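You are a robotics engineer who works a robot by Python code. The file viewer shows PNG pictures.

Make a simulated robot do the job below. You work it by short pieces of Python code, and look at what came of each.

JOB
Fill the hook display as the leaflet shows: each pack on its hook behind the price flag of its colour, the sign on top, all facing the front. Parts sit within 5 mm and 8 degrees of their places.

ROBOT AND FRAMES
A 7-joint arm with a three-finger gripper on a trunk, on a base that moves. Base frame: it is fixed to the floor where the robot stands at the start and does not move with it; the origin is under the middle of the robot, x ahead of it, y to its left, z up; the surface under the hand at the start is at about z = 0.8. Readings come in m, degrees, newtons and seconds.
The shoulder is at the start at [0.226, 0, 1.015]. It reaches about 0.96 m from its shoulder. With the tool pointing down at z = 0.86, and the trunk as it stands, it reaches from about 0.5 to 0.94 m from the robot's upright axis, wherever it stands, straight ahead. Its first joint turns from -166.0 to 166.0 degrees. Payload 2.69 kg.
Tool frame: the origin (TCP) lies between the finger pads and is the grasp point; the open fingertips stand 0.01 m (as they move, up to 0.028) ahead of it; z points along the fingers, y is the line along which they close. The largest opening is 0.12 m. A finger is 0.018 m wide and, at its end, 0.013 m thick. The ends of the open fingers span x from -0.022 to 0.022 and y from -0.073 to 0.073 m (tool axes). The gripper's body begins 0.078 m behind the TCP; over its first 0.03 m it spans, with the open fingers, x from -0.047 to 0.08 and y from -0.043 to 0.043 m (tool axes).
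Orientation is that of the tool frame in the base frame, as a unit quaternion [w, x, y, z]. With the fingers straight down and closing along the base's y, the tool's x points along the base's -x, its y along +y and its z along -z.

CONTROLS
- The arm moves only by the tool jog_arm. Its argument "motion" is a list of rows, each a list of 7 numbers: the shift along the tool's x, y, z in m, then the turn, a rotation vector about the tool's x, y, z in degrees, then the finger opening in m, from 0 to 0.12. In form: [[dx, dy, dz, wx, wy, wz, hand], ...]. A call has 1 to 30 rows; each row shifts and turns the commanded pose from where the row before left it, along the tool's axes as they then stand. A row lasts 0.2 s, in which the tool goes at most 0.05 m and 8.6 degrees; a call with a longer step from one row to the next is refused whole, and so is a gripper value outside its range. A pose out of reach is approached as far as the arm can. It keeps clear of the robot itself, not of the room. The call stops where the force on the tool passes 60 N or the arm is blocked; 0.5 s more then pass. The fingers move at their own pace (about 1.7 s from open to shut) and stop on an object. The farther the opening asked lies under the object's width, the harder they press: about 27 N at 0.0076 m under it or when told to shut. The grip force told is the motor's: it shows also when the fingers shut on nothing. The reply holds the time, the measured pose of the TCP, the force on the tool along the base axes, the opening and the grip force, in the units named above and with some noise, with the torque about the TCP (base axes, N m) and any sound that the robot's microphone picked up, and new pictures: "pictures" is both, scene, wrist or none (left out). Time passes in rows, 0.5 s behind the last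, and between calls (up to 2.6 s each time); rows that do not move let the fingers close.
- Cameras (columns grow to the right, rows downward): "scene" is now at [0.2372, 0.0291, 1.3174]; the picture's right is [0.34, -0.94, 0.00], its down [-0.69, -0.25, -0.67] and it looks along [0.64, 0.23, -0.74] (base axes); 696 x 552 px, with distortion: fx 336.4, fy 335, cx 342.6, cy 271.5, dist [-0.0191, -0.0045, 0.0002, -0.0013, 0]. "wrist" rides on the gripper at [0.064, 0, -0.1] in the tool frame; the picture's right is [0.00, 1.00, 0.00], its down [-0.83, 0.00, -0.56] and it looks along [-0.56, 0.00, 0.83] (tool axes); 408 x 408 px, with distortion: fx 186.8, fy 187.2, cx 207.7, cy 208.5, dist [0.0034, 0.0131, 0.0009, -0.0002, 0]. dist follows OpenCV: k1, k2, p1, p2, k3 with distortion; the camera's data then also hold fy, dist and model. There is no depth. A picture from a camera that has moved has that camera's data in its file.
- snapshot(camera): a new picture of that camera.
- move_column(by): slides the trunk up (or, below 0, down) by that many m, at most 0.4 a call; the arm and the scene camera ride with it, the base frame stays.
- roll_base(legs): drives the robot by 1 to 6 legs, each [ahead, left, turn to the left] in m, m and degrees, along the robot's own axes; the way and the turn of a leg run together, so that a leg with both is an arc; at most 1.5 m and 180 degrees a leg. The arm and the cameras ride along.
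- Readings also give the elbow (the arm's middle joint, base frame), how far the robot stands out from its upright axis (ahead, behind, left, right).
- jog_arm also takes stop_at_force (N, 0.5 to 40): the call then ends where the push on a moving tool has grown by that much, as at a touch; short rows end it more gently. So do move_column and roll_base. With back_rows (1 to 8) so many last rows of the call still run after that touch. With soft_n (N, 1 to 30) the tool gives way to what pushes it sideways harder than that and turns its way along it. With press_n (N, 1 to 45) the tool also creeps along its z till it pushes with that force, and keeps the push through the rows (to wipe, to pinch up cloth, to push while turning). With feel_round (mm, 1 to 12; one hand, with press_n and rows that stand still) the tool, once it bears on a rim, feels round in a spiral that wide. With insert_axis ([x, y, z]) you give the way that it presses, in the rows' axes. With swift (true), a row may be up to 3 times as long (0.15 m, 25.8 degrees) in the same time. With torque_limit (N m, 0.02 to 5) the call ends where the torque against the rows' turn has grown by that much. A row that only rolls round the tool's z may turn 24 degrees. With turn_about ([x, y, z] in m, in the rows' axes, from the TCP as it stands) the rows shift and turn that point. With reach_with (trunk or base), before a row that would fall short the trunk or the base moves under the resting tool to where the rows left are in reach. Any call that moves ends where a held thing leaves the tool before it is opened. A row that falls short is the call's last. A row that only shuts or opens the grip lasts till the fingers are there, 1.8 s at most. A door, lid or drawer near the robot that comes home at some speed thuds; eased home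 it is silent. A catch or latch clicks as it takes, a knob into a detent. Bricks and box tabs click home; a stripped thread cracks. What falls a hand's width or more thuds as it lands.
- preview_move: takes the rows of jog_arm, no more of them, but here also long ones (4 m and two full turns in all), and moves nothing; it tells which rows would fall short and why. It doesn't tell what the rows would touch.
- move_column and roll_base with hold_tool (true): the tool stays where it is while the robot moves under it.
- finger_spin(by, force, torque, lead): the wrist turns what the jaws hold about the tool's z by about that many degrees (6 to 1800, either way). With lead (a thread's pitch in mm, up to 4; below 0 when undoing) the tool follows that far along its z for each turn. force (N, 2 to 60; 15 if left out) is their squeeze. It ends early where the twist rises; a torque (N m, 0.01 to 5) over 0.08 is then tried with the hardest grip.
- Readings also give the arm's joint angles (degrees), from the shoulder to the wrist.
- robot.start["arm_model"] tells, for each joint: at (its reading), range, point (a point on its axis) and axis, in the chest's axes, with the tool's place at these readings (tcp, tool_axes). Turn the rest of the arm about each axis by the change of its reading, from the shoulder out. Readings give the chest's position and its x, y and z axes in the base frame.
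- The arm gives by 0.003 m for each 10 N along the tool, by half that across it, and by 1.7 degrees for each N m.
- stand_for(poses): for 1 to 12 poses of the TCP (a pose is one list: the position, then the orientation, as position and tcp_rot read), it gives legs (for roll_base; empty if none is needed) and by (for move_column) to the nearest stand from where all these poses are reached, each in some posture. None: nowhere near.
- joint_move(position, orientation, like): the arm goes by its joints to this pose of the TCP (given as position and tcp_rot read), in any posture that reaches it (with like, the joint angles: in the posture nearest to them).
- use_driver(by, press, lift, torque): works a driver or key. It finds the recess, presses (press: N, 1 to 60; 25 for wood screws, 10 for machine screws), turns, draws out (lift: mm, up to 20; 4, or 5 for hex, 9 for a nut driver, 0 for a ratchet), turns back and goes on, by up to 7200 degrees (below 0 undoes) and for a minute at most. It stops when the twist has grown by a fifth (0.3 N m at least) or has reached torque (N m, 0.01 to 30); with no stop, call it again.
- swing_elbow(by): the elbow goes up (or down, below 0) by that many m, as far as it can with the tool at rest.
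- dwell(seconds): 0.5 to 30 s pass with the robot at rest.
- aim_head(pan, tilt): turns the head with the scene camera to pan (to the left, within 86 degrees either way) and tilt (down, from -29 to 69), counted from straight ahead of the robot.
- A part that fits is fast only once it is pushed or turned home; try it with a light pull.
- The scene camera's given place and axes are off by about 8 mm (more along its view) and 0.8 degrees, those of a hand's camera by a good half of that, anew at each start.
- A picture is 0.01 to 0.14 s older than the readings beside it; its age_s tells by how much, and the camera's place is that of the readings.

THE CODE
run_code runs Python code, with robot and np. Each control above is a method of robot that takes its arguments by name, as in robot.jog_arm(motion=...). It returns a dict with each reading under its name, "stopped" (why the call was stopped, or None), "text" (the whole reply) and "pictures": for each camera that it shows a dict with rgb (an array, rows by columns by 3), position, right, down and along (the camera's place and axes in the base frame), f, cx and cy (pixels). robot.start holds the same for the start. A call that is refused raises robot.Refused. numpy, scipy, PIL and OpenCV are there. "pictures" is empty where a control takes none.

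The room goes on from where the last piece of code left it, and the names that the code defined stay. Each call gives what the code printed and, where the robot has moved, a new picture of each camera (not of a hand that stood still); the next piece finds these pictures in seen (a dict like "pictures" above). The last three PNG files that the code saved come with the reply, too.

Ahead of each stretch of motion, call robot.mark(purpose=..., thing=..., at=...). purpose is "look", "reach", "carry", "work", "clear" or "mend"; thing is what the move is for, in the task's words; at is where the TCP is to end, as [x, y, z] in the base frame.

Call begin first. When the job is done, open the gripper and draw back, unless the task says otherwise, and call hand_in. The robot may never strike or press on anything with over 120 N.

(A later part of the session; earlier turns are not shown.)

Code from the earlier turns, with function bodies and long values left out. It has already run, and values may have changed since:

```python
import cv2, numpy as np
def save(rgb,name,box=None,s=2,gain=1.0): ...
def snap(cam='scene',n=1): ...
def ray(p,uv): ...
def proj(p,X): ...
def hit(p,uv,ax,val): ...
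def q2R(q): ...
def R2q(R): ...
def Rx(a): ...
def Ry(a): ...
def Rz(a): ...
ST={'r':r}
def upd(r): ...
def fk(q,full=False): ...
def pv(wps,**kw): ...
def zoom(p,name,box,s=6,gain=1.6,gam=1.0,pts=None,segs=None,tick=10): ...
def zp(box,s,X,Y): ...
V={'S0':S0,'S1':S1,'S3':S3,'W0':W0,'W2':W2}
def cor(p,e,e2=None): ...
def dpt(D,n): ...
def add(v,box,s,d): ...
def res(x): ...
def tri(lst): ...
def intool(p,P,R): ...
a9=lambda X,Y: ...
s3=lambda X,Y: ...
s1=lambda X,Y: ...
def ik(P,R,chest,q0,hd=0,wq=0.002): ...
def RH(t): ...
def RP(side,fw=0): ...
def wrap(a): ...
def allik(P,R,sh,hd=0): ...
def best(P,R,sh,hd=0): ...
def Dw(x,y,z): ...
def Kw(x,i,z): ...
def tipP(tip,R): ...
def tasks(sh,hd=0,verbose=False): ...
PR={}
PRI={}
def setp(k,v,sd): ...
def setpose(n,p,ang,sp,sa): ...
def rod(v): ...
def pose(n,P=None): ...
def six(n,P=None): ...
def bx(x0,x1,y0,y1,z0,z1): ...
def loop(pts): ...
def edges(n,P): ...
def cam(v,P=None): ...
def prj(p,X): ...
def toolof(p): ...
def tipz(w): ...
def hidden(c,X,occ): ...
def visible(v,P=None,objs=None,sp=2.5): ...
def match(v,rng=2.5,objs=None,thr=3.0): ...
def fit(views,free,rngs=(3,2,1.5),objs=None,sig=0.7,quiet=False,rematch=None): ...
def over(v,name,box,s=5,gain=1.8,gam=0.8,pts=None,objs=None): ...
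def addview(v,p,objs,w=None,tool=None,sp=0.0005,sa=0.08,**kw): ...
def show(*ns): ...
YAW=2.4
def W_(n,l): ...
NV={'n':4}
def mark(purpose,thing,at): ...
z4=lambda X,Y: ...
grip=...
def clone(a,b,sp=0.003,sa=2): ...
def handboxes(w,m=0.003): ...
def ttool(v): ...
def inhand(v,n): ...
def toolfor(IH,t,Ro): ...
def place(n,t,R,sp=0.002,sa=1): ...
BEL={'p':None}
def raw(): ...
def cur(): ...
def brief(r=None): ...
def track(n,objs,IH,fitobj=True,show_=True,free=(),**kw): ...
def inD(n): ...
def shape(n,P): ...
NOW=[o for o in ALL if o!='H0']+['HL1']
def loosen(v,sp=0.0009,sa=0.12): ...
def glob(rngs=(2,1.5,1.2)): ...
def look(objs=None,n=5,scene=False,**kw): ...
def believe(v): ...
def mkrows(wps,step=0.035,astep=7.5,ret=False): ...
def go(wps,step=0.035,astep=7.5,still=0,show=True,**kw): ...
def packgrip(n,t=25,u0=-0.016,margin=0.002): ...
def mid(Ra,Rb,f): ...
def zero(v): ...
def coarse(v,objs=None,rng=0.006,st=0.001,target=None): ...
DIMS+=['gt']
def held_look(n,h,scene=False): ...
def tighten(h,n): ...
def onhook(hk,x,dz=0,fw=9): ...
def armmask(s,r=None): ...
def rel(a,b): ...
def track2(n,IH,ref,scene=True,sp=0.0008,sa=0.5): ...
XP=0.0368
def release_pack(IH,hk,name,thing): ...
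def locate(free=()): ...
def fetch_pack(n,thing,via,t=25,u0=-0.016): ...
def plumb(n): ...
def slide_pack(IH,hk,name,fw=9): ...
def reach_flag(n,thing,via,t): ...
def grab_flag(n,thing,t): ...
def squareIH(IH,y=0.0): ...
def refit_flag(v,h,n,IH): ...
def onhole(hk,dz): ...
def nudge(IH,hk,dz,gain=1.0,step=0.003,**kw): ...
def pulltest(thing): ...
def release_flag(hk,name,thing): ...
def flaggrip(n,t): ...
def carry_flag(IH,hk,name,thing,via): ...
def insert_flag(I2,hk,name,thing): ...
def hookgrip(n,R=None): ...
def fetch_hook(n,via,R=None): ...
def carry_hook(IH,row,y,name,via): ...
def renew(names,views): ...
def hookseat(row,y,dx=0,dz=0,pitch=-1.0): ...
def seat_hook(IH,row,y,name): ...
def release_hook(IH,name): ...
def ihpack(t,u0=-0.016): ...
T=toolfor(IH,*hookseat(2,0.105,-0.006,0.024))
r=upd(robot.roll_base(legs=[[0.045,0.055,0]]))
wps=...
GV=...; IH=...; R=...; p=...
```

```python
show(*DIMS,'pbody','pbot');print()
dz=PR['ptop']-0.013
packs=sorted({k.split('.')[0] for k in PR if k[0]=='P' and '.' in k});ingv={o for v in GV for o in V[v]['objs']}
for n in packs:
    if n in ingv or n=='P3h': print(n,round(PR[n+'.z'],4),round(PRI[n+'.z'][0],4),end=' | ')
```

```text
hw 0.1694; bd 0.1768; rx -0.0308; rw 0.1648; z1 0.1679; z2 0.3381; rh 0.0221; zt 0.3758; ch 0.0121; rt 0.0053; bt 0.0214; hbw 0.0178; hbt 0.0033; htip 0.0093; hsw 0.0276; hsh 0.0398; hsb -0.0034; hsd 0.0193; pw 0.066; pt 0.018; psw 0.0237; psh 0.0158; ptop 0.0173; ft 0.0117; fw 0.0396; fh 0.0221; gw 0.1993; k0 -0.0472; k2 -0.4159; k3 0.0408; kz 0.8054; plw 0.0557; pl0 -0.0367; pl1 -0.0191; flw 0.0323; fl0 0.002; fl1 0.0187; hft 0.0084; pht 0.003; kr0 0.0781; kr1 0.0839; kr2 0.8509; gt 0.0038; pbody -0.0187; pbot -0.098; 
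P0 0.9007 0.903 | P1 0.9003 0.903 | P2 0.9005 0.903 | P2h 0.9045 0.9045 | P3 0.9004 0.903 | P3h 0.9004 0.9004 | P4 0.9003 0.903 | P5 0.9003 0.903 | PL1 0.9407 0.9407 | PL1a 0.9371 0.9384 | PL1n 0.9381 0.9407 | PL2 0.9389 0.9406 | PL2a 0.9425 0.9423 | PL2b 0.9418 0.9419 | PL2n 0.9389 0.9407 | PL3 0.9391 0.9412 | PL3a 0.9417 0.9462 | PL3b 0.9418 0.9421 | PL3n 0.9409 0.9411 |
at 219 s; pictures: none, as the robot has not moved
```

```python
for k,v_ in [('psh',.0079),('ptop',.013),('pl0',-.041),('pl1',-.0234),('htip',.0088)]: setp(k,v_,.0002)
for n in packs:
    if n in ingv or n=='P3h': setp(n+'.z',PR[n+'.z']+0.0042,0.001)
for i in '123': setp('PL%sn.z'%i,onhook('HL%sn'%i,XP,-0.0022)[0][2],0.0003)
DIMS=['z1','z2','rx','rt','rh']
place('HU1',*hookseat(2,0.1055,0,0,-1.4),0.001,0.7)
addview('S67',snap('scene',6),NOW+['P3h'],0.003,ttool('W67'),hm=0.001);armmask('S67');GV+=['S67','W67','W66']
glob((2,1.5,1.2));show('cW','cS','vW67','vS67','P3','P3h','P1','P5')
for i in '123': print(inD('HU'+i),inD('HL%sn'%i),rel('PL%sn'%i,'HL%sn'%i))
believe('W67');IH=inhand('W67','P3h');print(IH)
over('S67','a.png',(175,130,385,340),6,1.5);over('S67','b.png',(470,280,570,370),9,1.8)
```

```text
n 32510 median|r| 0.168
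cW [-0.0051  0.0054  0.0092] [ 0.06 -0.1   0.05] sd [0.2  0.2  0.2  0.03 0.03 0.03]
cS [ 0.0021 -0.0006 -0.0045] [-0.83  0.19 -0.4 ] sd [0.33 0.35 0.2  0.03 0.03 0.03]
vW67 [-0.0005 -0.001  -0.0005] [ 0.02 -0.13 -0.06] sd [0.31 0.34 0.24 0.07 0.06 0.05]
vS67 [-0.0001 -0.0002 -0.    ] [0.   0.01 0.01] sd [0.33 0.39 0.21 0.04 0.03 0.02]
P3 [0.7017 0.0469 0.9046] [0.03 0.48 2.4 ] sd [0.14 0.14 0.13 0.13 0.11 0.12]
P3h [0.7034 0.0468 0.9046] [0.06 1.13 2.48] sd [0.17 0.24 0.34 0.14 0.21 0.22]
P1 [0.6959 0.195  0.9046] [-0.    0.63  2.35] sd [0.1  0.14 0.12 0.13 0.13 0.13]
P5 [ 0.7073 -0.1011  0.9047] [0.05 0.58 2.  ] sd [0.23 0.17 0.17 0.15 0.15 0.15]
(array([-0.1099,  0.1057,  0.3057]), array([-0.  , -1.31, -0.03])) (array([-0.1104,  0.1049,  0.1351]), array([ 0.32, -1.75, -0.26])) (array([ 0.0374,  0.0001, -0.0038]), array([-0.01,  0.5 ,  0.19]))
(array([-0.1102, -0.0003,  0.3054]), array([-0.24, -1.43, -0.11])) (array([-0.1104,  0.    ,  0.1351]), array([ 0.03, -1.54, -0.1 ])) (array([ 0.0372, -0.0004, -0.0034]), array([0.05, 0.2 , 0.47]))
(array([-0.1101, -0.1042,  0.3054]), array([-0.11, -1.37, -0.23])) (array([-0.1104, -0.1045,  0.1348]), array([ 0.19, -1.74,  0.07])) (array([ 0.0357,  0.0005, -0.0034]), array([-0.31,  0.33, -0.43]))
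(array([ 0.0164, -0.    ,  0.0333]), array([[-0.0093,  0.9102,  0.414 ],
       [ 0.9998,  0.0011,  0.0199],
       [ 0.0177,  0.4141, -0.91  ]]))
at 219 s; pictures: a.png, b.png
```

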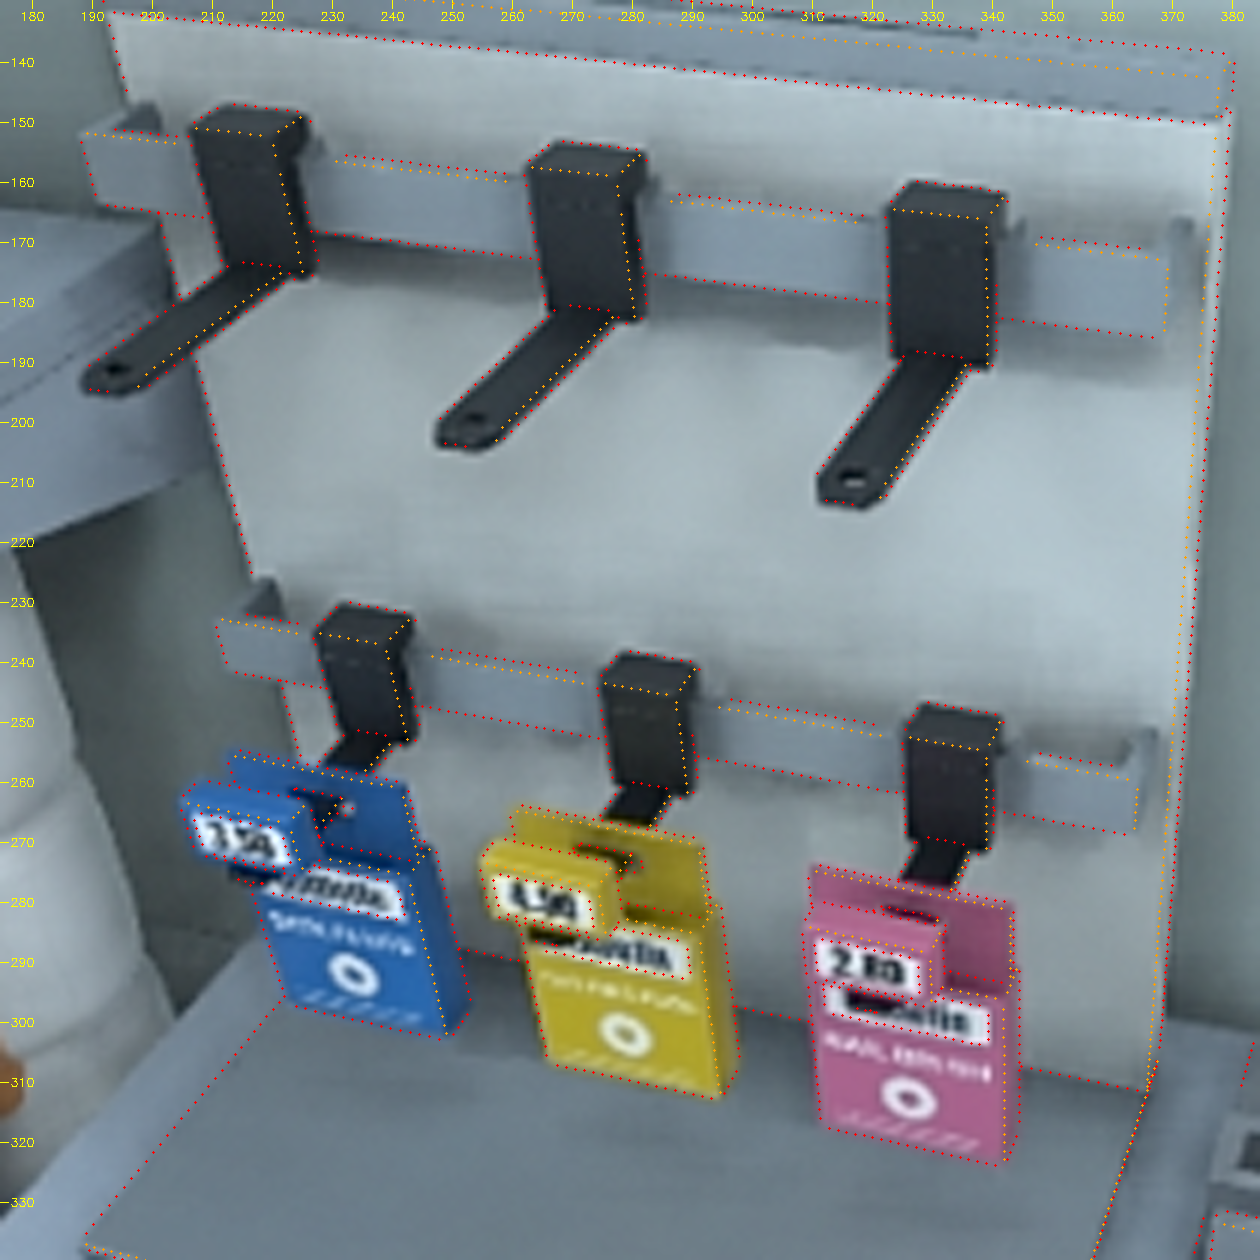

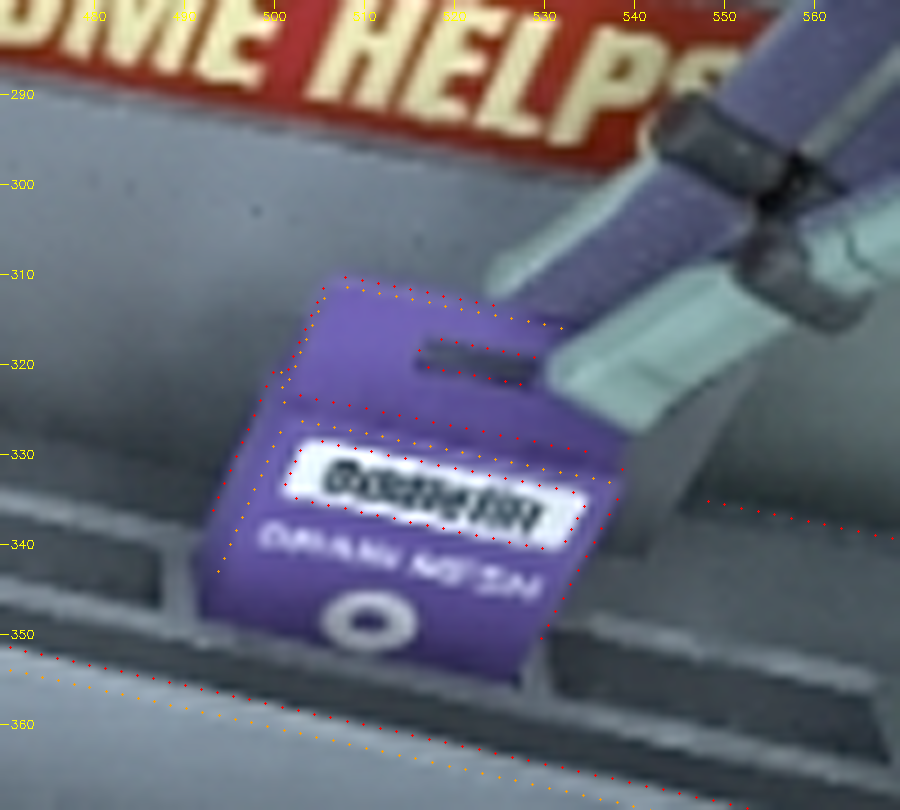

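```python
def carry_pack(IH,hk,name,thing,fw=9,via=None):
    p,R=cur();T=toolfor(IH,*onhook(hk,-0.027,0.001,fw));mark('carry',thing,toolfor(IH,*onhook(hk,XP,0,fw))[0])
    wps=[(p+[0,0,0.04],R,None,0.014),(p+[-0.008,0,0.07],R,None,0.02)]+via(p,R,T)+[(T[0]+[-0.012,-0.012,0.003],T[1],None,0.03),(T[0],T[1],None,0.007)]
    go(wps,still=1)
    v,I2=track2(name+'a',IH,hk);return v,((IH[0]+I2[0])/2,IH[1])
v,IH=carry_pack(IH,'HU3','PU3','purple pack',fw=4,via=lambda p,R,T:[([0.65,p[1]+0.04,1.04],mid(R,T[1],.4),None),([0.565,0.28,1.135],T[1],None)])
over(v,'a.png',(120,60,408,280),4,1.4)
```

```text
stop: None | t 223.9 p [0.583, 0.379, 1.1372] F [-0.5, 0.0, -0.7] M [-0.02, -0.02, -0.03] w 0.0032 24.3 q [45.2, 110.1, -56.1, 102.6, -55.8, 91.2, -21.2] el [0.4371, -0.01, 1.1761] chest z 1.0361
view 68 tool [0.5853 0.3782 1.1367]
n 2074 median|r| 0.187
vW68 [-0.001  -0.0014  0.0005] [-0.06 -0.06  0.14] sd [0.32 0.13 0.24 0.03 0.06 0.05]
rel (array([-0.024 ,  0.0019, -0.0002]), array([ 0.21, -3.64,  0.52])) inhand [0.0162 0.0003 0.0328] [ 0.0164 -0.      0.0333]
at 224 s; pictures: scene, wrist, a.png
```

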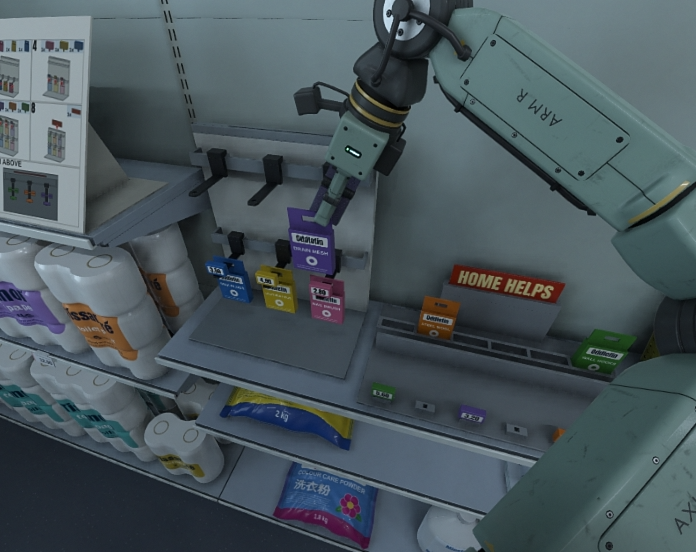

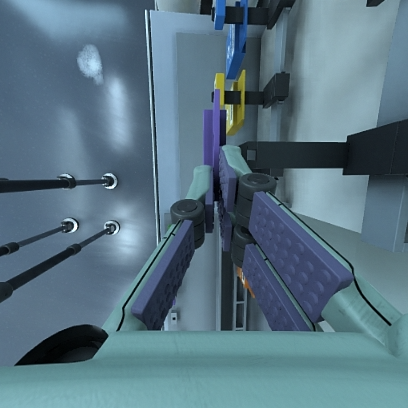

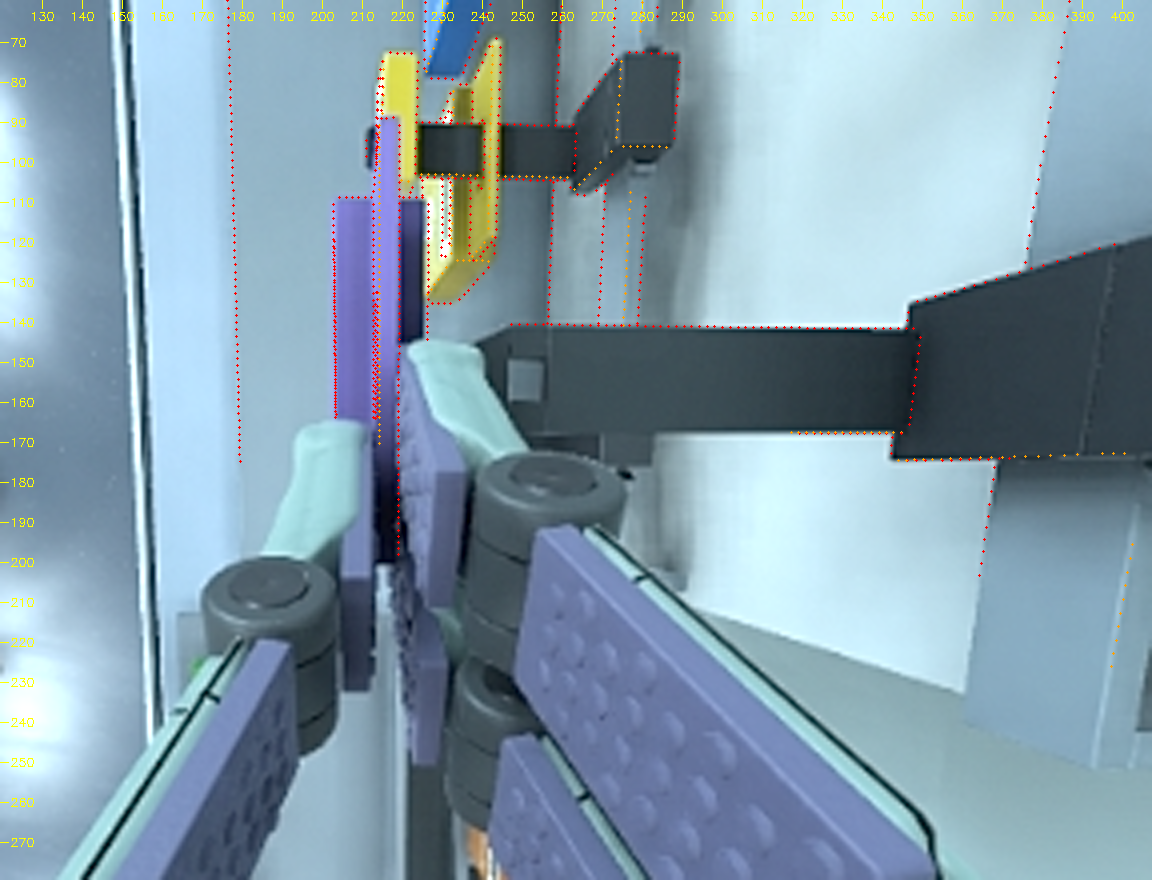

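```python
def slide_pack(IH,hk,name,fw=9,dz=0.0003,dy=0):
    A=toolfor(IH,*onhook(hk,-0.014,dz,fw));B=toolfor(IH,*onhook(hk,0.006,dz,fw));Cc=toolfor(IH,*onhook(hk,XP+0.0003,dz-0.0006,fw))
    p,R=cur();o=lambda T:T[0]+T[1]@IH[0]-R@IH[0]+[0,dy,0]
    go([(o(A),None,None,0.004),(o(B),None,None,0.005),(o(Cc),None,None,0.006)],stop_at_force=4)
    return track2(name+'b',IH,hk)
def release_pack(IH,hk,name,thing):
    mark('clear',thing,cur()[0]+[-0.005,-0.01,0.03]);grip(0.014,1)
    v=look(NOW+[name],n=2,hm=0.001,scene=True);s='S'+v[1:];armmask(s)
    place(name,*onhook(hk,XP,-0.002,0));coarse(v,NOW,0.003)
    fit([v],['v'+v+'.'],rngs=(2,1.5),objs=NOW,quiet=True)
    p,R=ttool(v);t=p+R@IH[0];t[2]=onhook(hk,XP,-0.002,0)[0][2];place(name,t,Rz(YAW),[.002,.002,.0005],[1,5,3])
    fit([v,s],['v'+v+'.','v'+s+'.',name+'.'],rngs=(3,2,1.5));believe(v);print(rel(name,hk));NOW.append(name)
    over(v,'a.png',(120,60,408,280),4,1.4);plumb(name);return v
def finish_pack(I2,hk,name,thing):
    e=rel(name+'b',hk)[0]-[XP+0.0003,0,-0.003]
    if ST['r']['stopped'] or abs(e[0])>0.006: return False
    if abs(e[0])>0.0017 or abs(e[1])>0.0017:
        p,R=cur();go([(p-0.8*e,None,None)],show=False)
    release_pack(I2,hk,name,thing);return True
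v,I2=slide_pack(IH,'HU3','PU3',4,0.0008,-0.0003)
print(finish_pack(I2,'HU3','PU3','purple pack'))
```

```text
stop: None | t 227.0 p [0.6462, 0.3804, 1.1377] F [0.5, -0.5, -0.5] M [-0.03, 0.02, -0.02] w 0.0032 24.9 q [39.7, 110.2, -60.7, 90.8, -58.9, 93.2, -28.6] el [0.456, 0.0201, 1.175] chest z 1.0361
view 69 tool [0.6468 0.3788 1.1368]
n 2039 median|r| 0.182
vW69 [ 0.0001 -0.0014 -0.0003] [ 0.05  0.04 -0.08] sd [0.15 0.1  0.15 0.03 0.04 0.05]
rel (array([ 0.0383,  0.0005, -0.0003]), array([ 0.14, -2.99,  0.22])) inhand [0.0162 0.     0.0323] [0.0163 0.0001 0.0331]
stop: None | t 227.6 p [0.6461, 0.3804, 1.1378] F [0.2, -0.1, 1.2] M [-0.04, -0.04, 0.02] w 0.014 0.1 q [39.7, 110.2, -60.7, 90.8, -58.9, 93.1, -28.6] el [0.456, 0.0201, 1.175] chest z 1.0362
['mean force: [-0.27, 0.05, 0.19]']
view 70 tool [0.6466 0.3787 1.1369]
n 2211 median|r| 0.196
(array([ 0.0379,  0.0011, -0.0037]), array([0.12, 0.95, 0.04]))
True
at 228 s; pictures: scene, wrist, a.png
```

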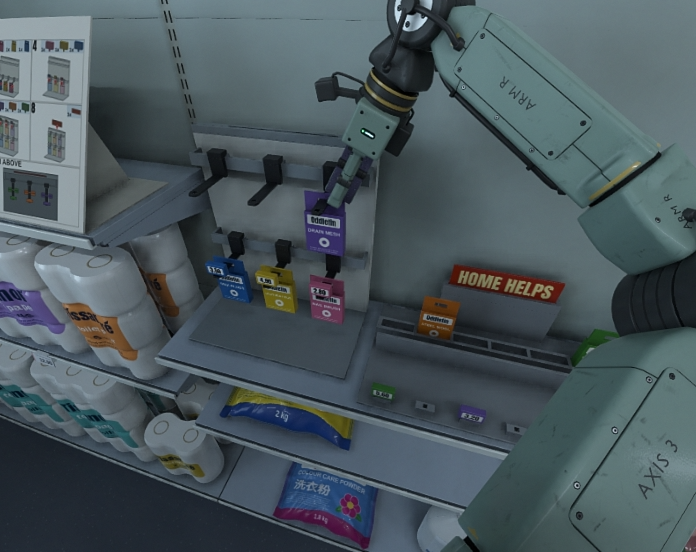

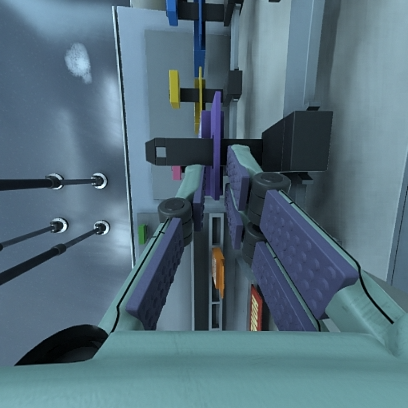

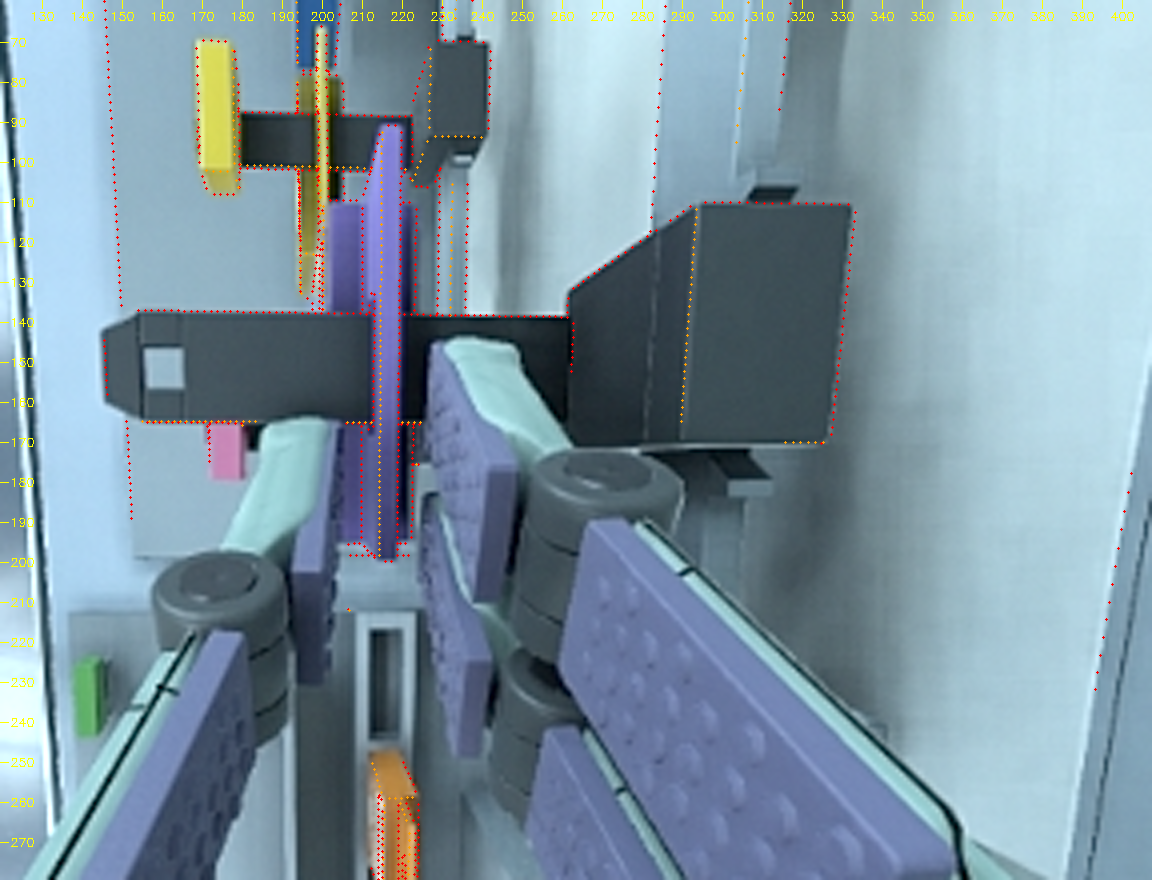

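```python
p,R=cur()
def fetch_pack(n,thing,via,t=25,u0=-0.016,margin=0.001,**kw):
    G,Rg=packgrip(n,t,u0,margin);mark('reach',thing,G)
    go(via+[(G+[0,0.008,0.045],Rg,0.022),(G+[0,0.001,0.025],Rg,0.022,0.01)])
    v=locate();e=cur()[0]-G-[0,0,0.025];print('err',e)
    r=go([(G+0.25*e*[1,1,0],Rg,0.016,0.008)],show=False,**kw)
    if r['stopped']: return v,None
    grip(0.0,1)
    h=n+'h';NOW.remove(n);clone(n,h,0.002,1.5);tighten(h,n)
    v=look(NOW+[h],hm=0.001)
    coarse(v,NOW,0.004);fit([v],['v'+v+'.'],rngs=(2,1.5),objs=NOW,quiet=True)
    p,R=ttool(v);PR[h+'.x']-=(pose(h)[0]-p)@R[:,1]
    fit([v],['v'+v+'.',h+'.'],rngs=(2,1.5,1.5));believe(v);show('v'+v,n,h)
    IH=inhand(v,h);print(IH);return v,IH
v,IH=fetch_pack('P1','orange pack',[(p-0.028*R[:,2],R,0.014,0.014),([0.64,0.29,1.15],R,0.022)])
if 0.002<ST['r']['gripper_width']<0.004 and abs(IH[0][2]-0.036)<0.003:
    v,IH=carry_pack(IH,'HU2','PU2','orange pack',fw=4,via=lambda p,R,T:[([0.63,p[1]+0.03,1.06],mid(R,T[1],.5),None),([0.558,0.29,1.14],T[1],None),([0.555,0.42,1.145],T[1],None)])
    over(v,'a.png',(120,60,408,280),4,1.4)
```

```text
stop: None | t 231.6 p [0.6938, 0.1652, 0.9535] F [-0.9, 0.4, 1.2] M [-0.02, -0.02, -0.01] w 0.0217 0.0 q [59.0, 88.7, -69.0, 91.9, -69.3, 97.2, -54.0] el [0.3967, -0.0856, 1.0364] chest z 1.0361
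view 71 tool [0.6943 0.166  0.9535]
vW71 [-0.0006  0.0001 -0.0001] [-0.14 -0.08 -0.1 ] sd [0.21 0.3  0.31 0.06 0.06 0.04]
err [-0.0036  0.0002 -0.0016]
stop: None | t 233.6 p [0.6972, 0.1635, 0.9279] F [0.1, 0.8, -0.1] M [0.0, 0.03, 0.01] w 0.0029 23.6 q [59.4, 86.5, -70.7, 92.3, -70.9, 95.8, -55.2] el [0.3932, -0.0875, 1.0207] chest z 1.0361
['mean force: [0.02, -0.08, 0.07]']
view 72 tool [0.697  0.1648 0.929 ]
n 502 median|r| 0.257
vW72 [-0.0006  0.0002  0.0004] [-0.13 -0.08 -0.13] sd [0.25 0.13 0.15 0.04 0.06 0.04]
P1 [0.6959 0.195  0.9046] [-0.    0.63  2.35] sd [0.1  0.14 0.12 0.13 0.13 0.13]
P1h [0.6951 0.1946 0.9045] [-0.03  0.08  2.24] sd [0.13 0.3  0.2  0.15 0.24 0.24]
(array([0.0172, 0.0002, 0.0348]), array([[-0.0033,  0.9048,  0.4257],
       [ 1.    ,  0.0041, -0.0011],
       [-0.0027,  0.4257, -0.9048]]))
stop: None | t 238.4 p [0.5807, 0.4801, 1.14] F [-0.1, 0.4, -1.3] M [-0.02, -0.05, -0.05] w 0.0029 24.2 q [29.5, 112.0, -59.7, 96.2, -60.0, 89.5, -13.3] el [0.4806, 0.0728, 1.1856] chest z 1.0334
view 73 tool [0.5822 0.4803 1.1392]
n 1764 median|r| 0.191
vW73 [-0.0009 -0.0013 -0.0007] [-0.06 -0.06  0.02] sd [0.35 0.17 0.23 0.04 0.06 0.06]
rel (array([-0.0237,  0.0022,  0.003 ]), array([ 0.44, -2.56,  0.26])) inhand [0.0173 0.0001 0.0342] [0.0172 0.0002 0.0348]
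at 238 s; pictures: scene, wrist, a.png
```

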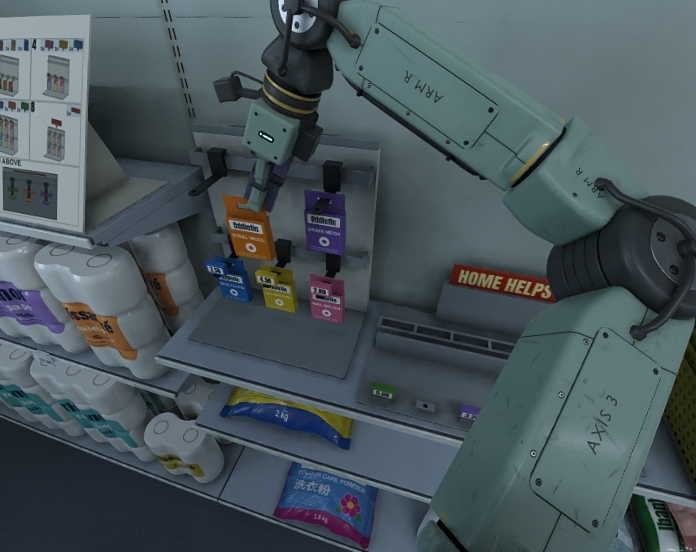

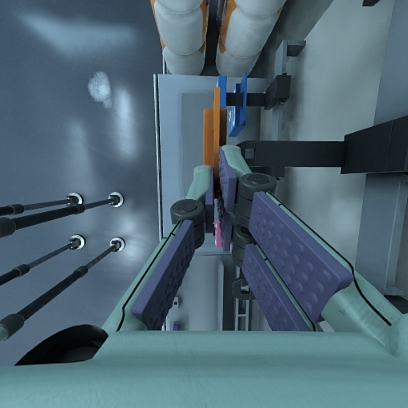

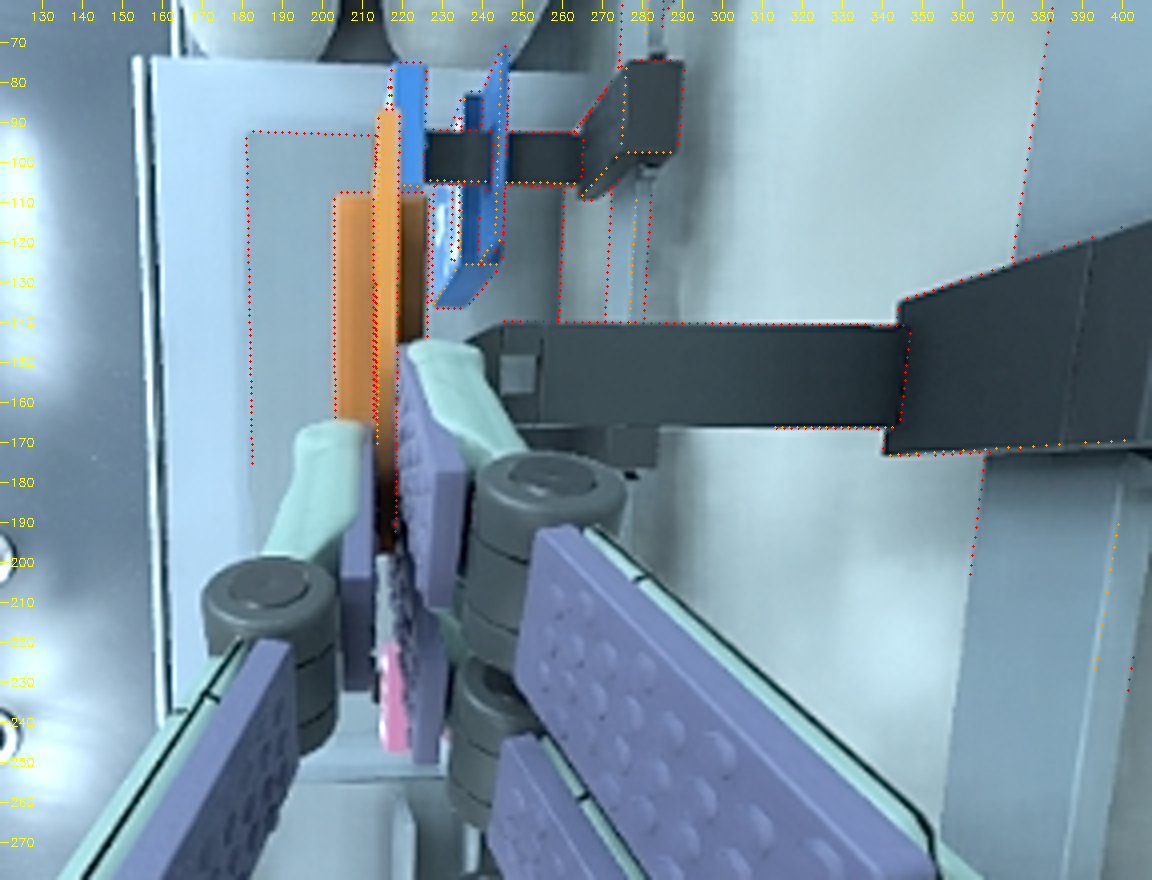

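```python
v,I2=slide_pack(IH,'HU2','PU2',4,0.0003,0)
print(finish_pack(I2,'HU2','PU2','orange pack'))
G,Rg=packgrip('P5',10,-0.015,0.001)
for l in([-0.047,0,-0.078],[-0.047,0,-0.108],[-0.055,0,-0.14]): print(G+Rg@np.array(l))
s='S%d'%NV['n'];ct=intool(cam(s),*ttool('W%d'%NV['n']))
zoom(ct,'b.png',(235,80,350,210),8,1.8,pts=[[-0.047,y,z] for y in(-0.02,0.02) for z in(-0.078,-0.108,-0.14)])
```

```text
stop: None | t 241.6 p [0.6423, 0.4798, 1.1358] F [0.4, 0.1, -0.1] M [0.0, 0.0, -0.03] w 0.0029 24.2 q [25.8, 111.1, -63.5, 85.4, -62.6, 91.3, -21.6] el [0.4901, 0.0926, 1.1778] chest z 1.0334
view 74 tool [0.6419 0.4798 1.1365]
n 1836 median|r| 0.188
vW74 [-0.     -0.0011  0.0009] [-0.06 -0.03 -0.05] sd [0.18 0.14 0.2  0.04 0.04 0.05]
rel (array([ 0.0366, -0.0013, -0.0024]), array([ 0.38, -2.33,  0.04])) inhand [ 0.0172 -0.0001  0.0338] [0.0172 0.0002 0.0345]
stop: None | t 242.5 p [0.6423, 0.4797, 1.1358] F [0.9, 0.4, 0.5] M [0.01, -0.02, 0.02] w 0.0141 0.0 q [25.8, 111.1, -63.5, 85.4, -62.6, 91.3, -21.6] el [0.4901, 0.0926, 1.1778] chest z 1.0334
['mean force: [-0.12, -0.32, 0.08]']
view 75 tool [0.6418 0.4798 1.1365]
n 2067 median|r| 0.195
(array([ 0.0368, -0.0012, -0.0037]), array([-0.17,  0.88,  0.07]))
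True
[ 0.7107 -0.1814  1.0033]
[ 0.7109 -0.1866  1.0329]
[ 0.7115 -0.2001  1.063 ]
at 243 s; pictures: scene, wrist, a.png, b.png
```

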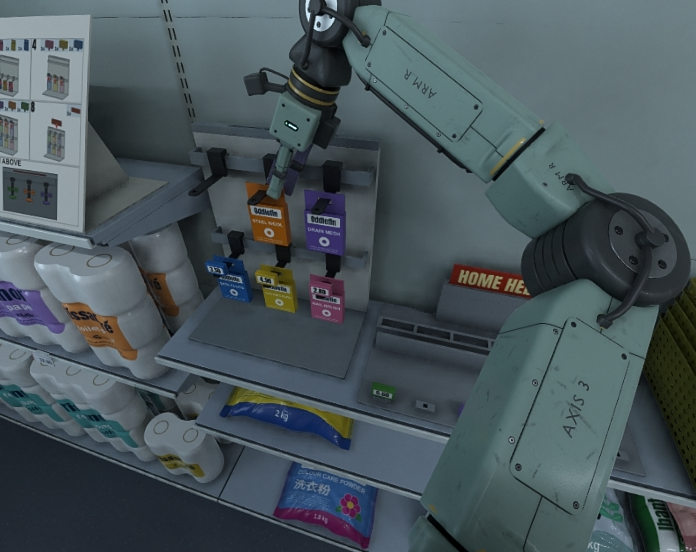

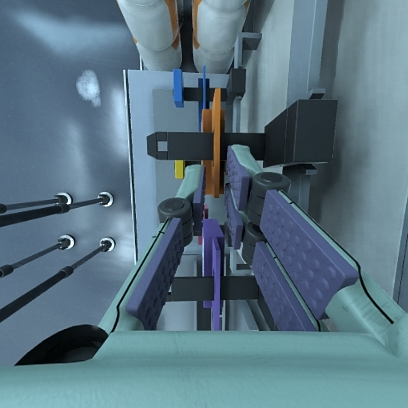

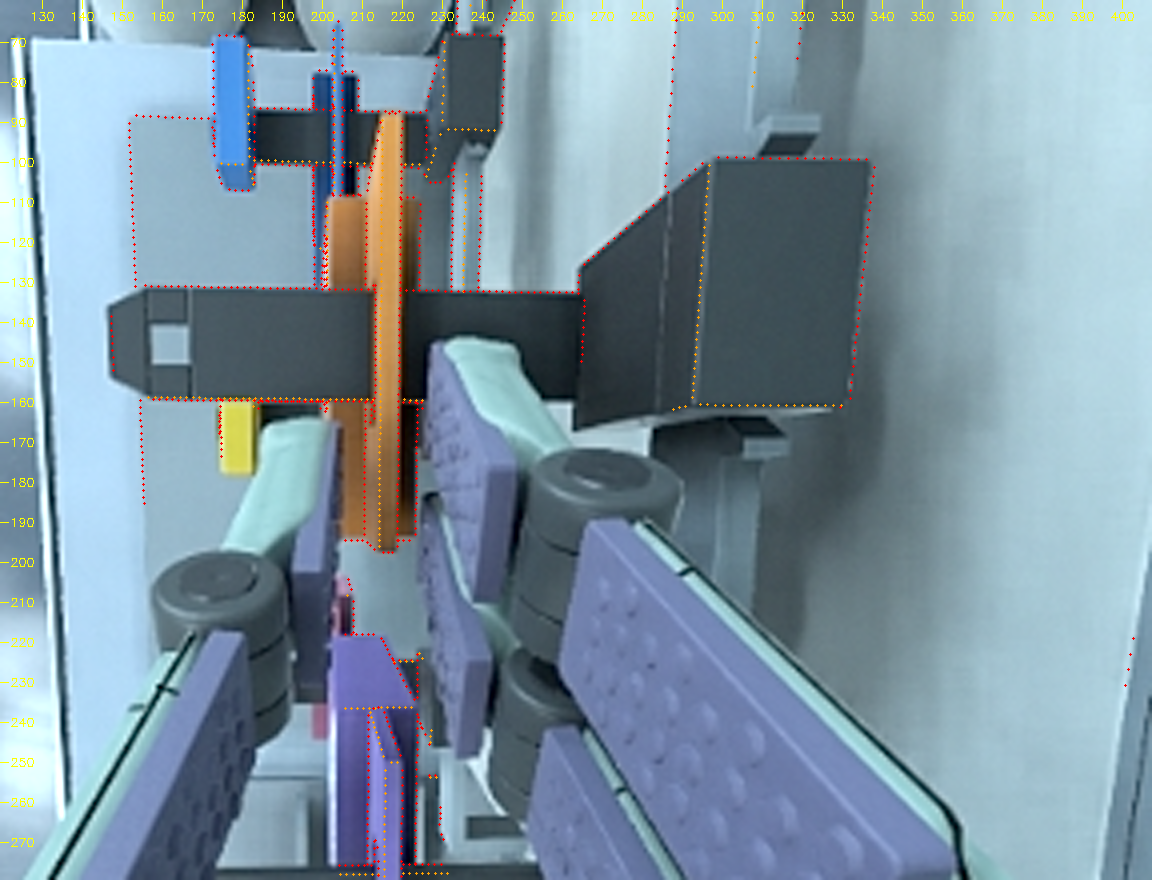

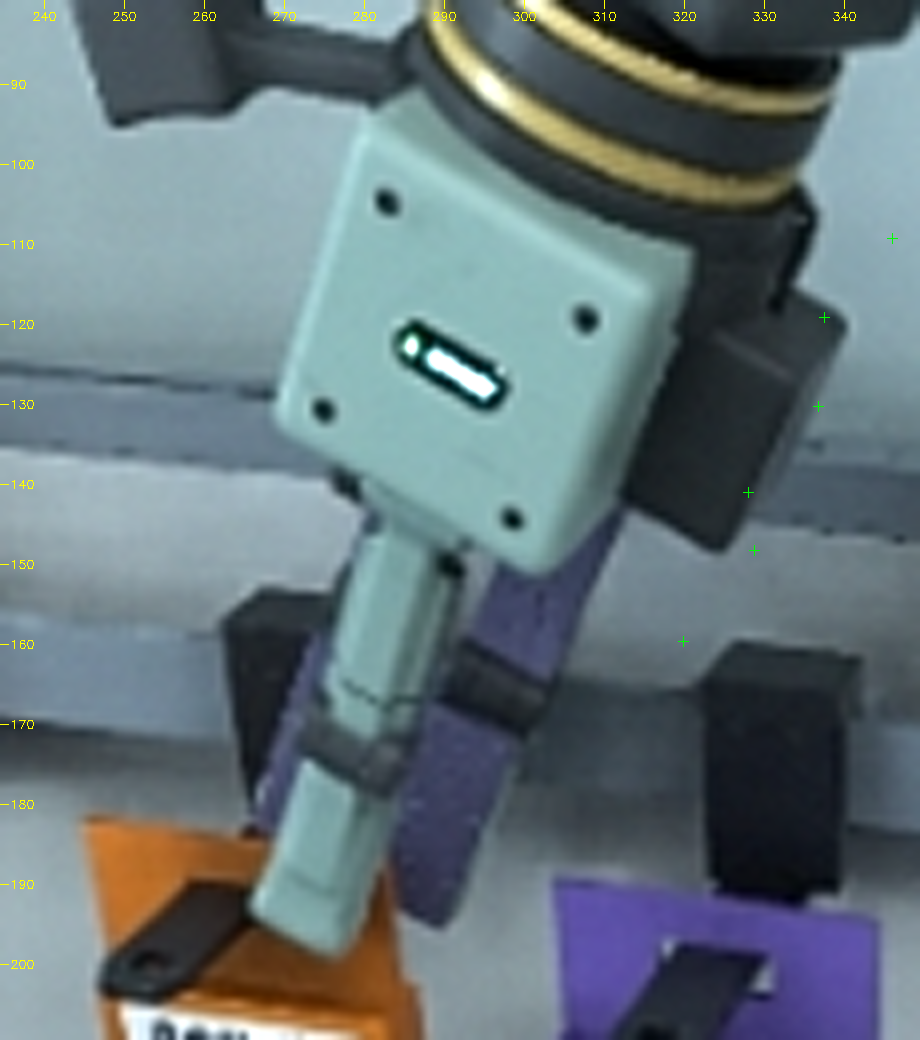

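```python
p,R=cur()
v,IH=fetch_pack('P5','green pack',[(p-0.03*R[:,2],R,0.014,0.015),([0.618,0.44,1.178],R,0.022),([0.62,0.30,1.168],R,0.022),([0.70,-0.06,1.0],RP(11),0.022)],t=10,u0=-0.015,margin=0.001,stop_at_force=5)
zoom(V[v],'b.png',(100,40,340,300),3,1.5)
if IH is not None and 0.002<ST['r']['gripper_width']<0.004 and abs(IH[0][2]-0.033)<0.0025:
    v,IH=carry_pack(IH,'HU1','PU1','green pack',fw=5,via=lambda p,R,T:[([0.675,p[1]+0.06,1.035],mid(R,T[1],.3),None),([0.558,0.29,1.14],T[1],None),([0.55,0.53,1.145],T[1],None)])
    over(v,'a.png',(120,60,408,280),4,1.4)
```

```text
stop: None | t 248.2 p [0.7055, -0.1221, 0.96] F [-0.3, 0.0, -0.5] M [0.02, -0.04, -0.01] w 0.022 0.1 q [65.4, 102.3, -83.9, 58.9, -72.3, 102.6, -95.0] el [0.361, -0.0986, 1.1163] chest z 1.0338
view 76 tool [ 0.7068 -0.1226  0.9584]
vW76 [-0.0005  0.0004 -0.0003] [ 0.01  0.   -0.03] sd [0.24 0.34 0.36 0.09 0.07 0.06]
err [-0.0019 -0.0012 -0.0009]
stop: None | t 250.4 p [0.7093, -0.1199, 0.9355] F [-0.9, -0.5, -0.3] M [-0.02, 0.01, 0.02] w 0.0032 24.2 q [65.9, 100.5, -84.7, 60.7, -73.2, 100.5, -93.9] el [0.3601, -0.1028, 1.1051] chest z 1.0338
['mean force: [0.01, 0.09, -0.07]']
view 77 tool [ 0.7091 -0.1192  0.934 ]
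n 271 median|r| 0.168
vW77 [-0.0005  0.0017 -0.0004] [-0.06  0.02 -0.05] sd [0.31 0.42 0.4  0.09 0.08 0.08]
P5 [ 0.7073 -0.1011  0.9047] [0.05 0.58 2.  ] sd [0.23 0.17 0.17 0.15 0.15 0.15]
P5h [ 0.7079 -0.101   0.9047] [0.05 1.03 1.95] sd [0.2  0.32 0.2  0.15 0.21 0.26]
(array([0.0142, 0.    , 0.0334]), array([[-0.008 ,  0.9852,  0.1713],
       [ 0.9998,  0.0048,  0.0192],
       [ 0.0181,  0.1714, -0.985 ]]))
stop: None | t 257.7 p [0.5755, 0.5969, 1.1424] F [-0.1, 0.2, -0.7] M [-0.04, -0.01, 0.03] w 0.0032 24.4 q [0.6, 118.7, -71.1, 74.7, -69.3, 103.0, -9.7] el [0.4928, 0.2345, 1.2173] chest z 1.0336
view 78 tool [0.5775 0.5964 1.1419]
n 1464 median|r| 0.19
vW78 [-0.0005 -0.0005 -0.0004] [-0.14 -0.07 -0.  ] sd [0.33 0.18 0.24 0.05 0.06 0.07]
rel (array([-0.0225,  0.001 , -0.0009]), array([ 0.1 , -3.89,  0.43])) inhand [0.0146 0.0002 0.0326] [0.0142 0.     0.0334]
at 258 s; pictures: scene, wrist, b.png, a.png
```

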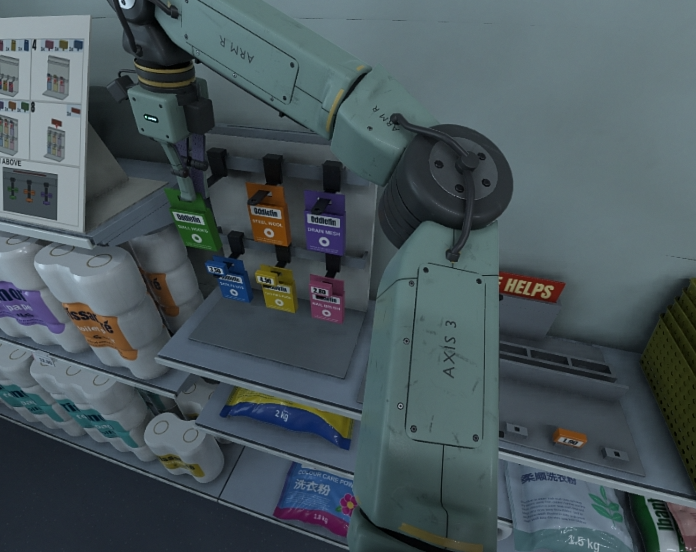

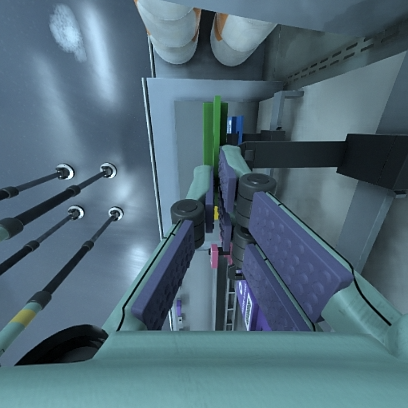

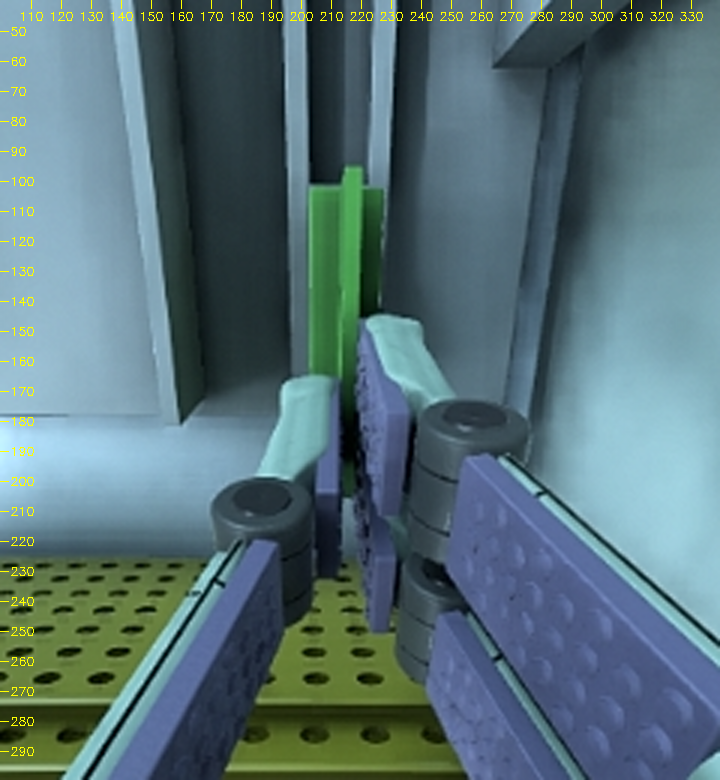

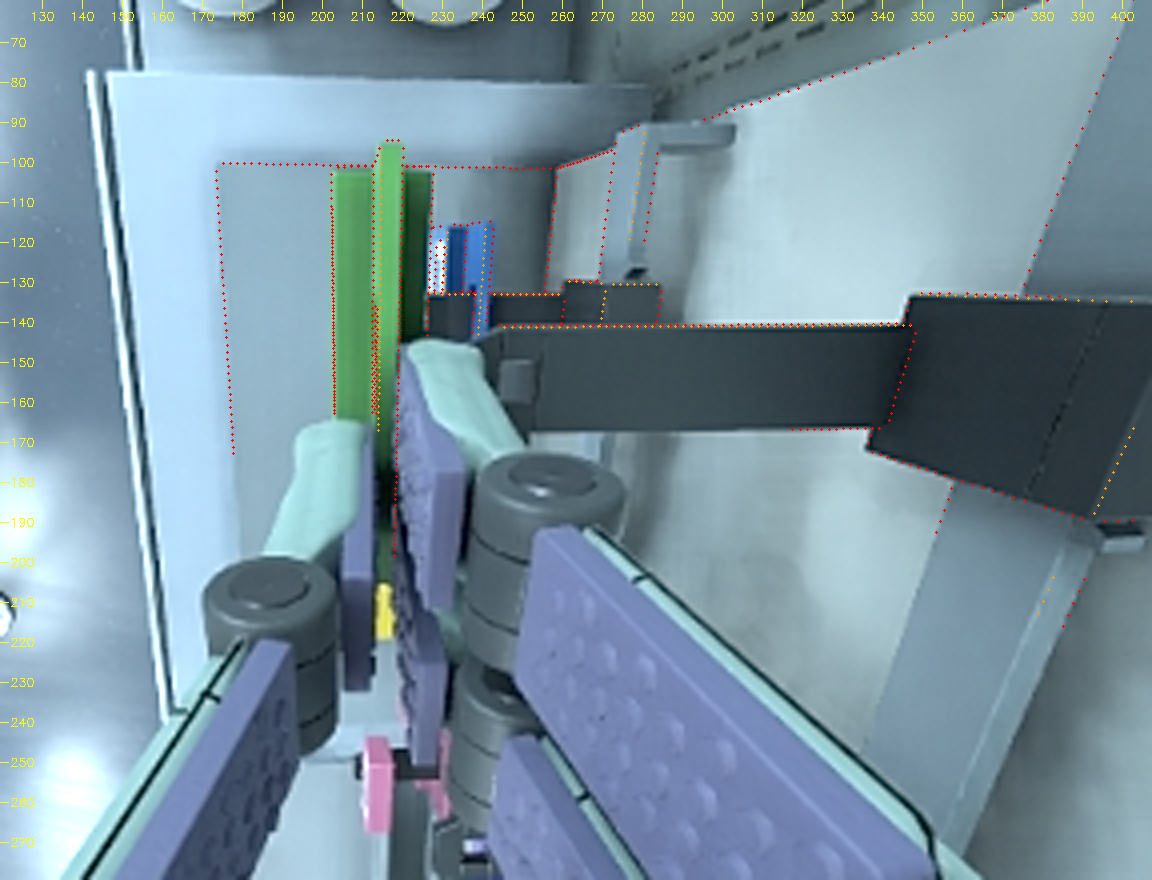

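```python
v,I2=slide_pack(IH,'HU1','PU1',5,0.0003,0)
print(finish_pack(I2,'HU1','PU1','green pack'))
```

```text
stop: None | t 260.9 p [0.636, 0.5989, 1.1428] F [-1.0, 0.4, -1.1] M [0.01, -0.01, -0.04] w 0.0032 23.8 q [-3.1, 117.9, -74.7, 62.3, -72.9, 103.8, -19.8] el [0.4928, 0.2594, 1.2113] chest z 1.0336
view 79 tool [0.6352 0.5977 1.1429]
n 1345 median|r| 0.167
vW79 [ 0.0012 -0.0011  0.0005] [-0.03 -0.03 -0.04] sd [0.17 0.15 0.13 0.05 0.04 0.07]
rel (array([ 0.037 ,  0.0003, -0.0018]), array([-0.04, -3.93, -0.04])) inhand [ 0.0144 -0.0001  0.0321] [0.0144 0.0001 0.033 ]
stop: None | t 261.4 p [0.6361, 0.5986, 1.1426] F [-0.2, 0.1, 0.2] M [0.03, -0.01, -0.01] w 0.0141 0.1 q [-3.0, 117.9, -74.7, 62.4, -72.9, 103.7, -19.8] el [0.4926, 0.2563, 1.2087] chest z 1.0336
['mean force: [0.1, 0.1, -0.25]']
view 80 tool [0.6354 0.5974 1.1427]
n 1588 median|r| 0.188
(array([ 0.0361,  0.0001, -0.0039]), array([0.28, 1.85, 0.07]))
True
at 262 s; pictures: scene, wrist, a.png
```

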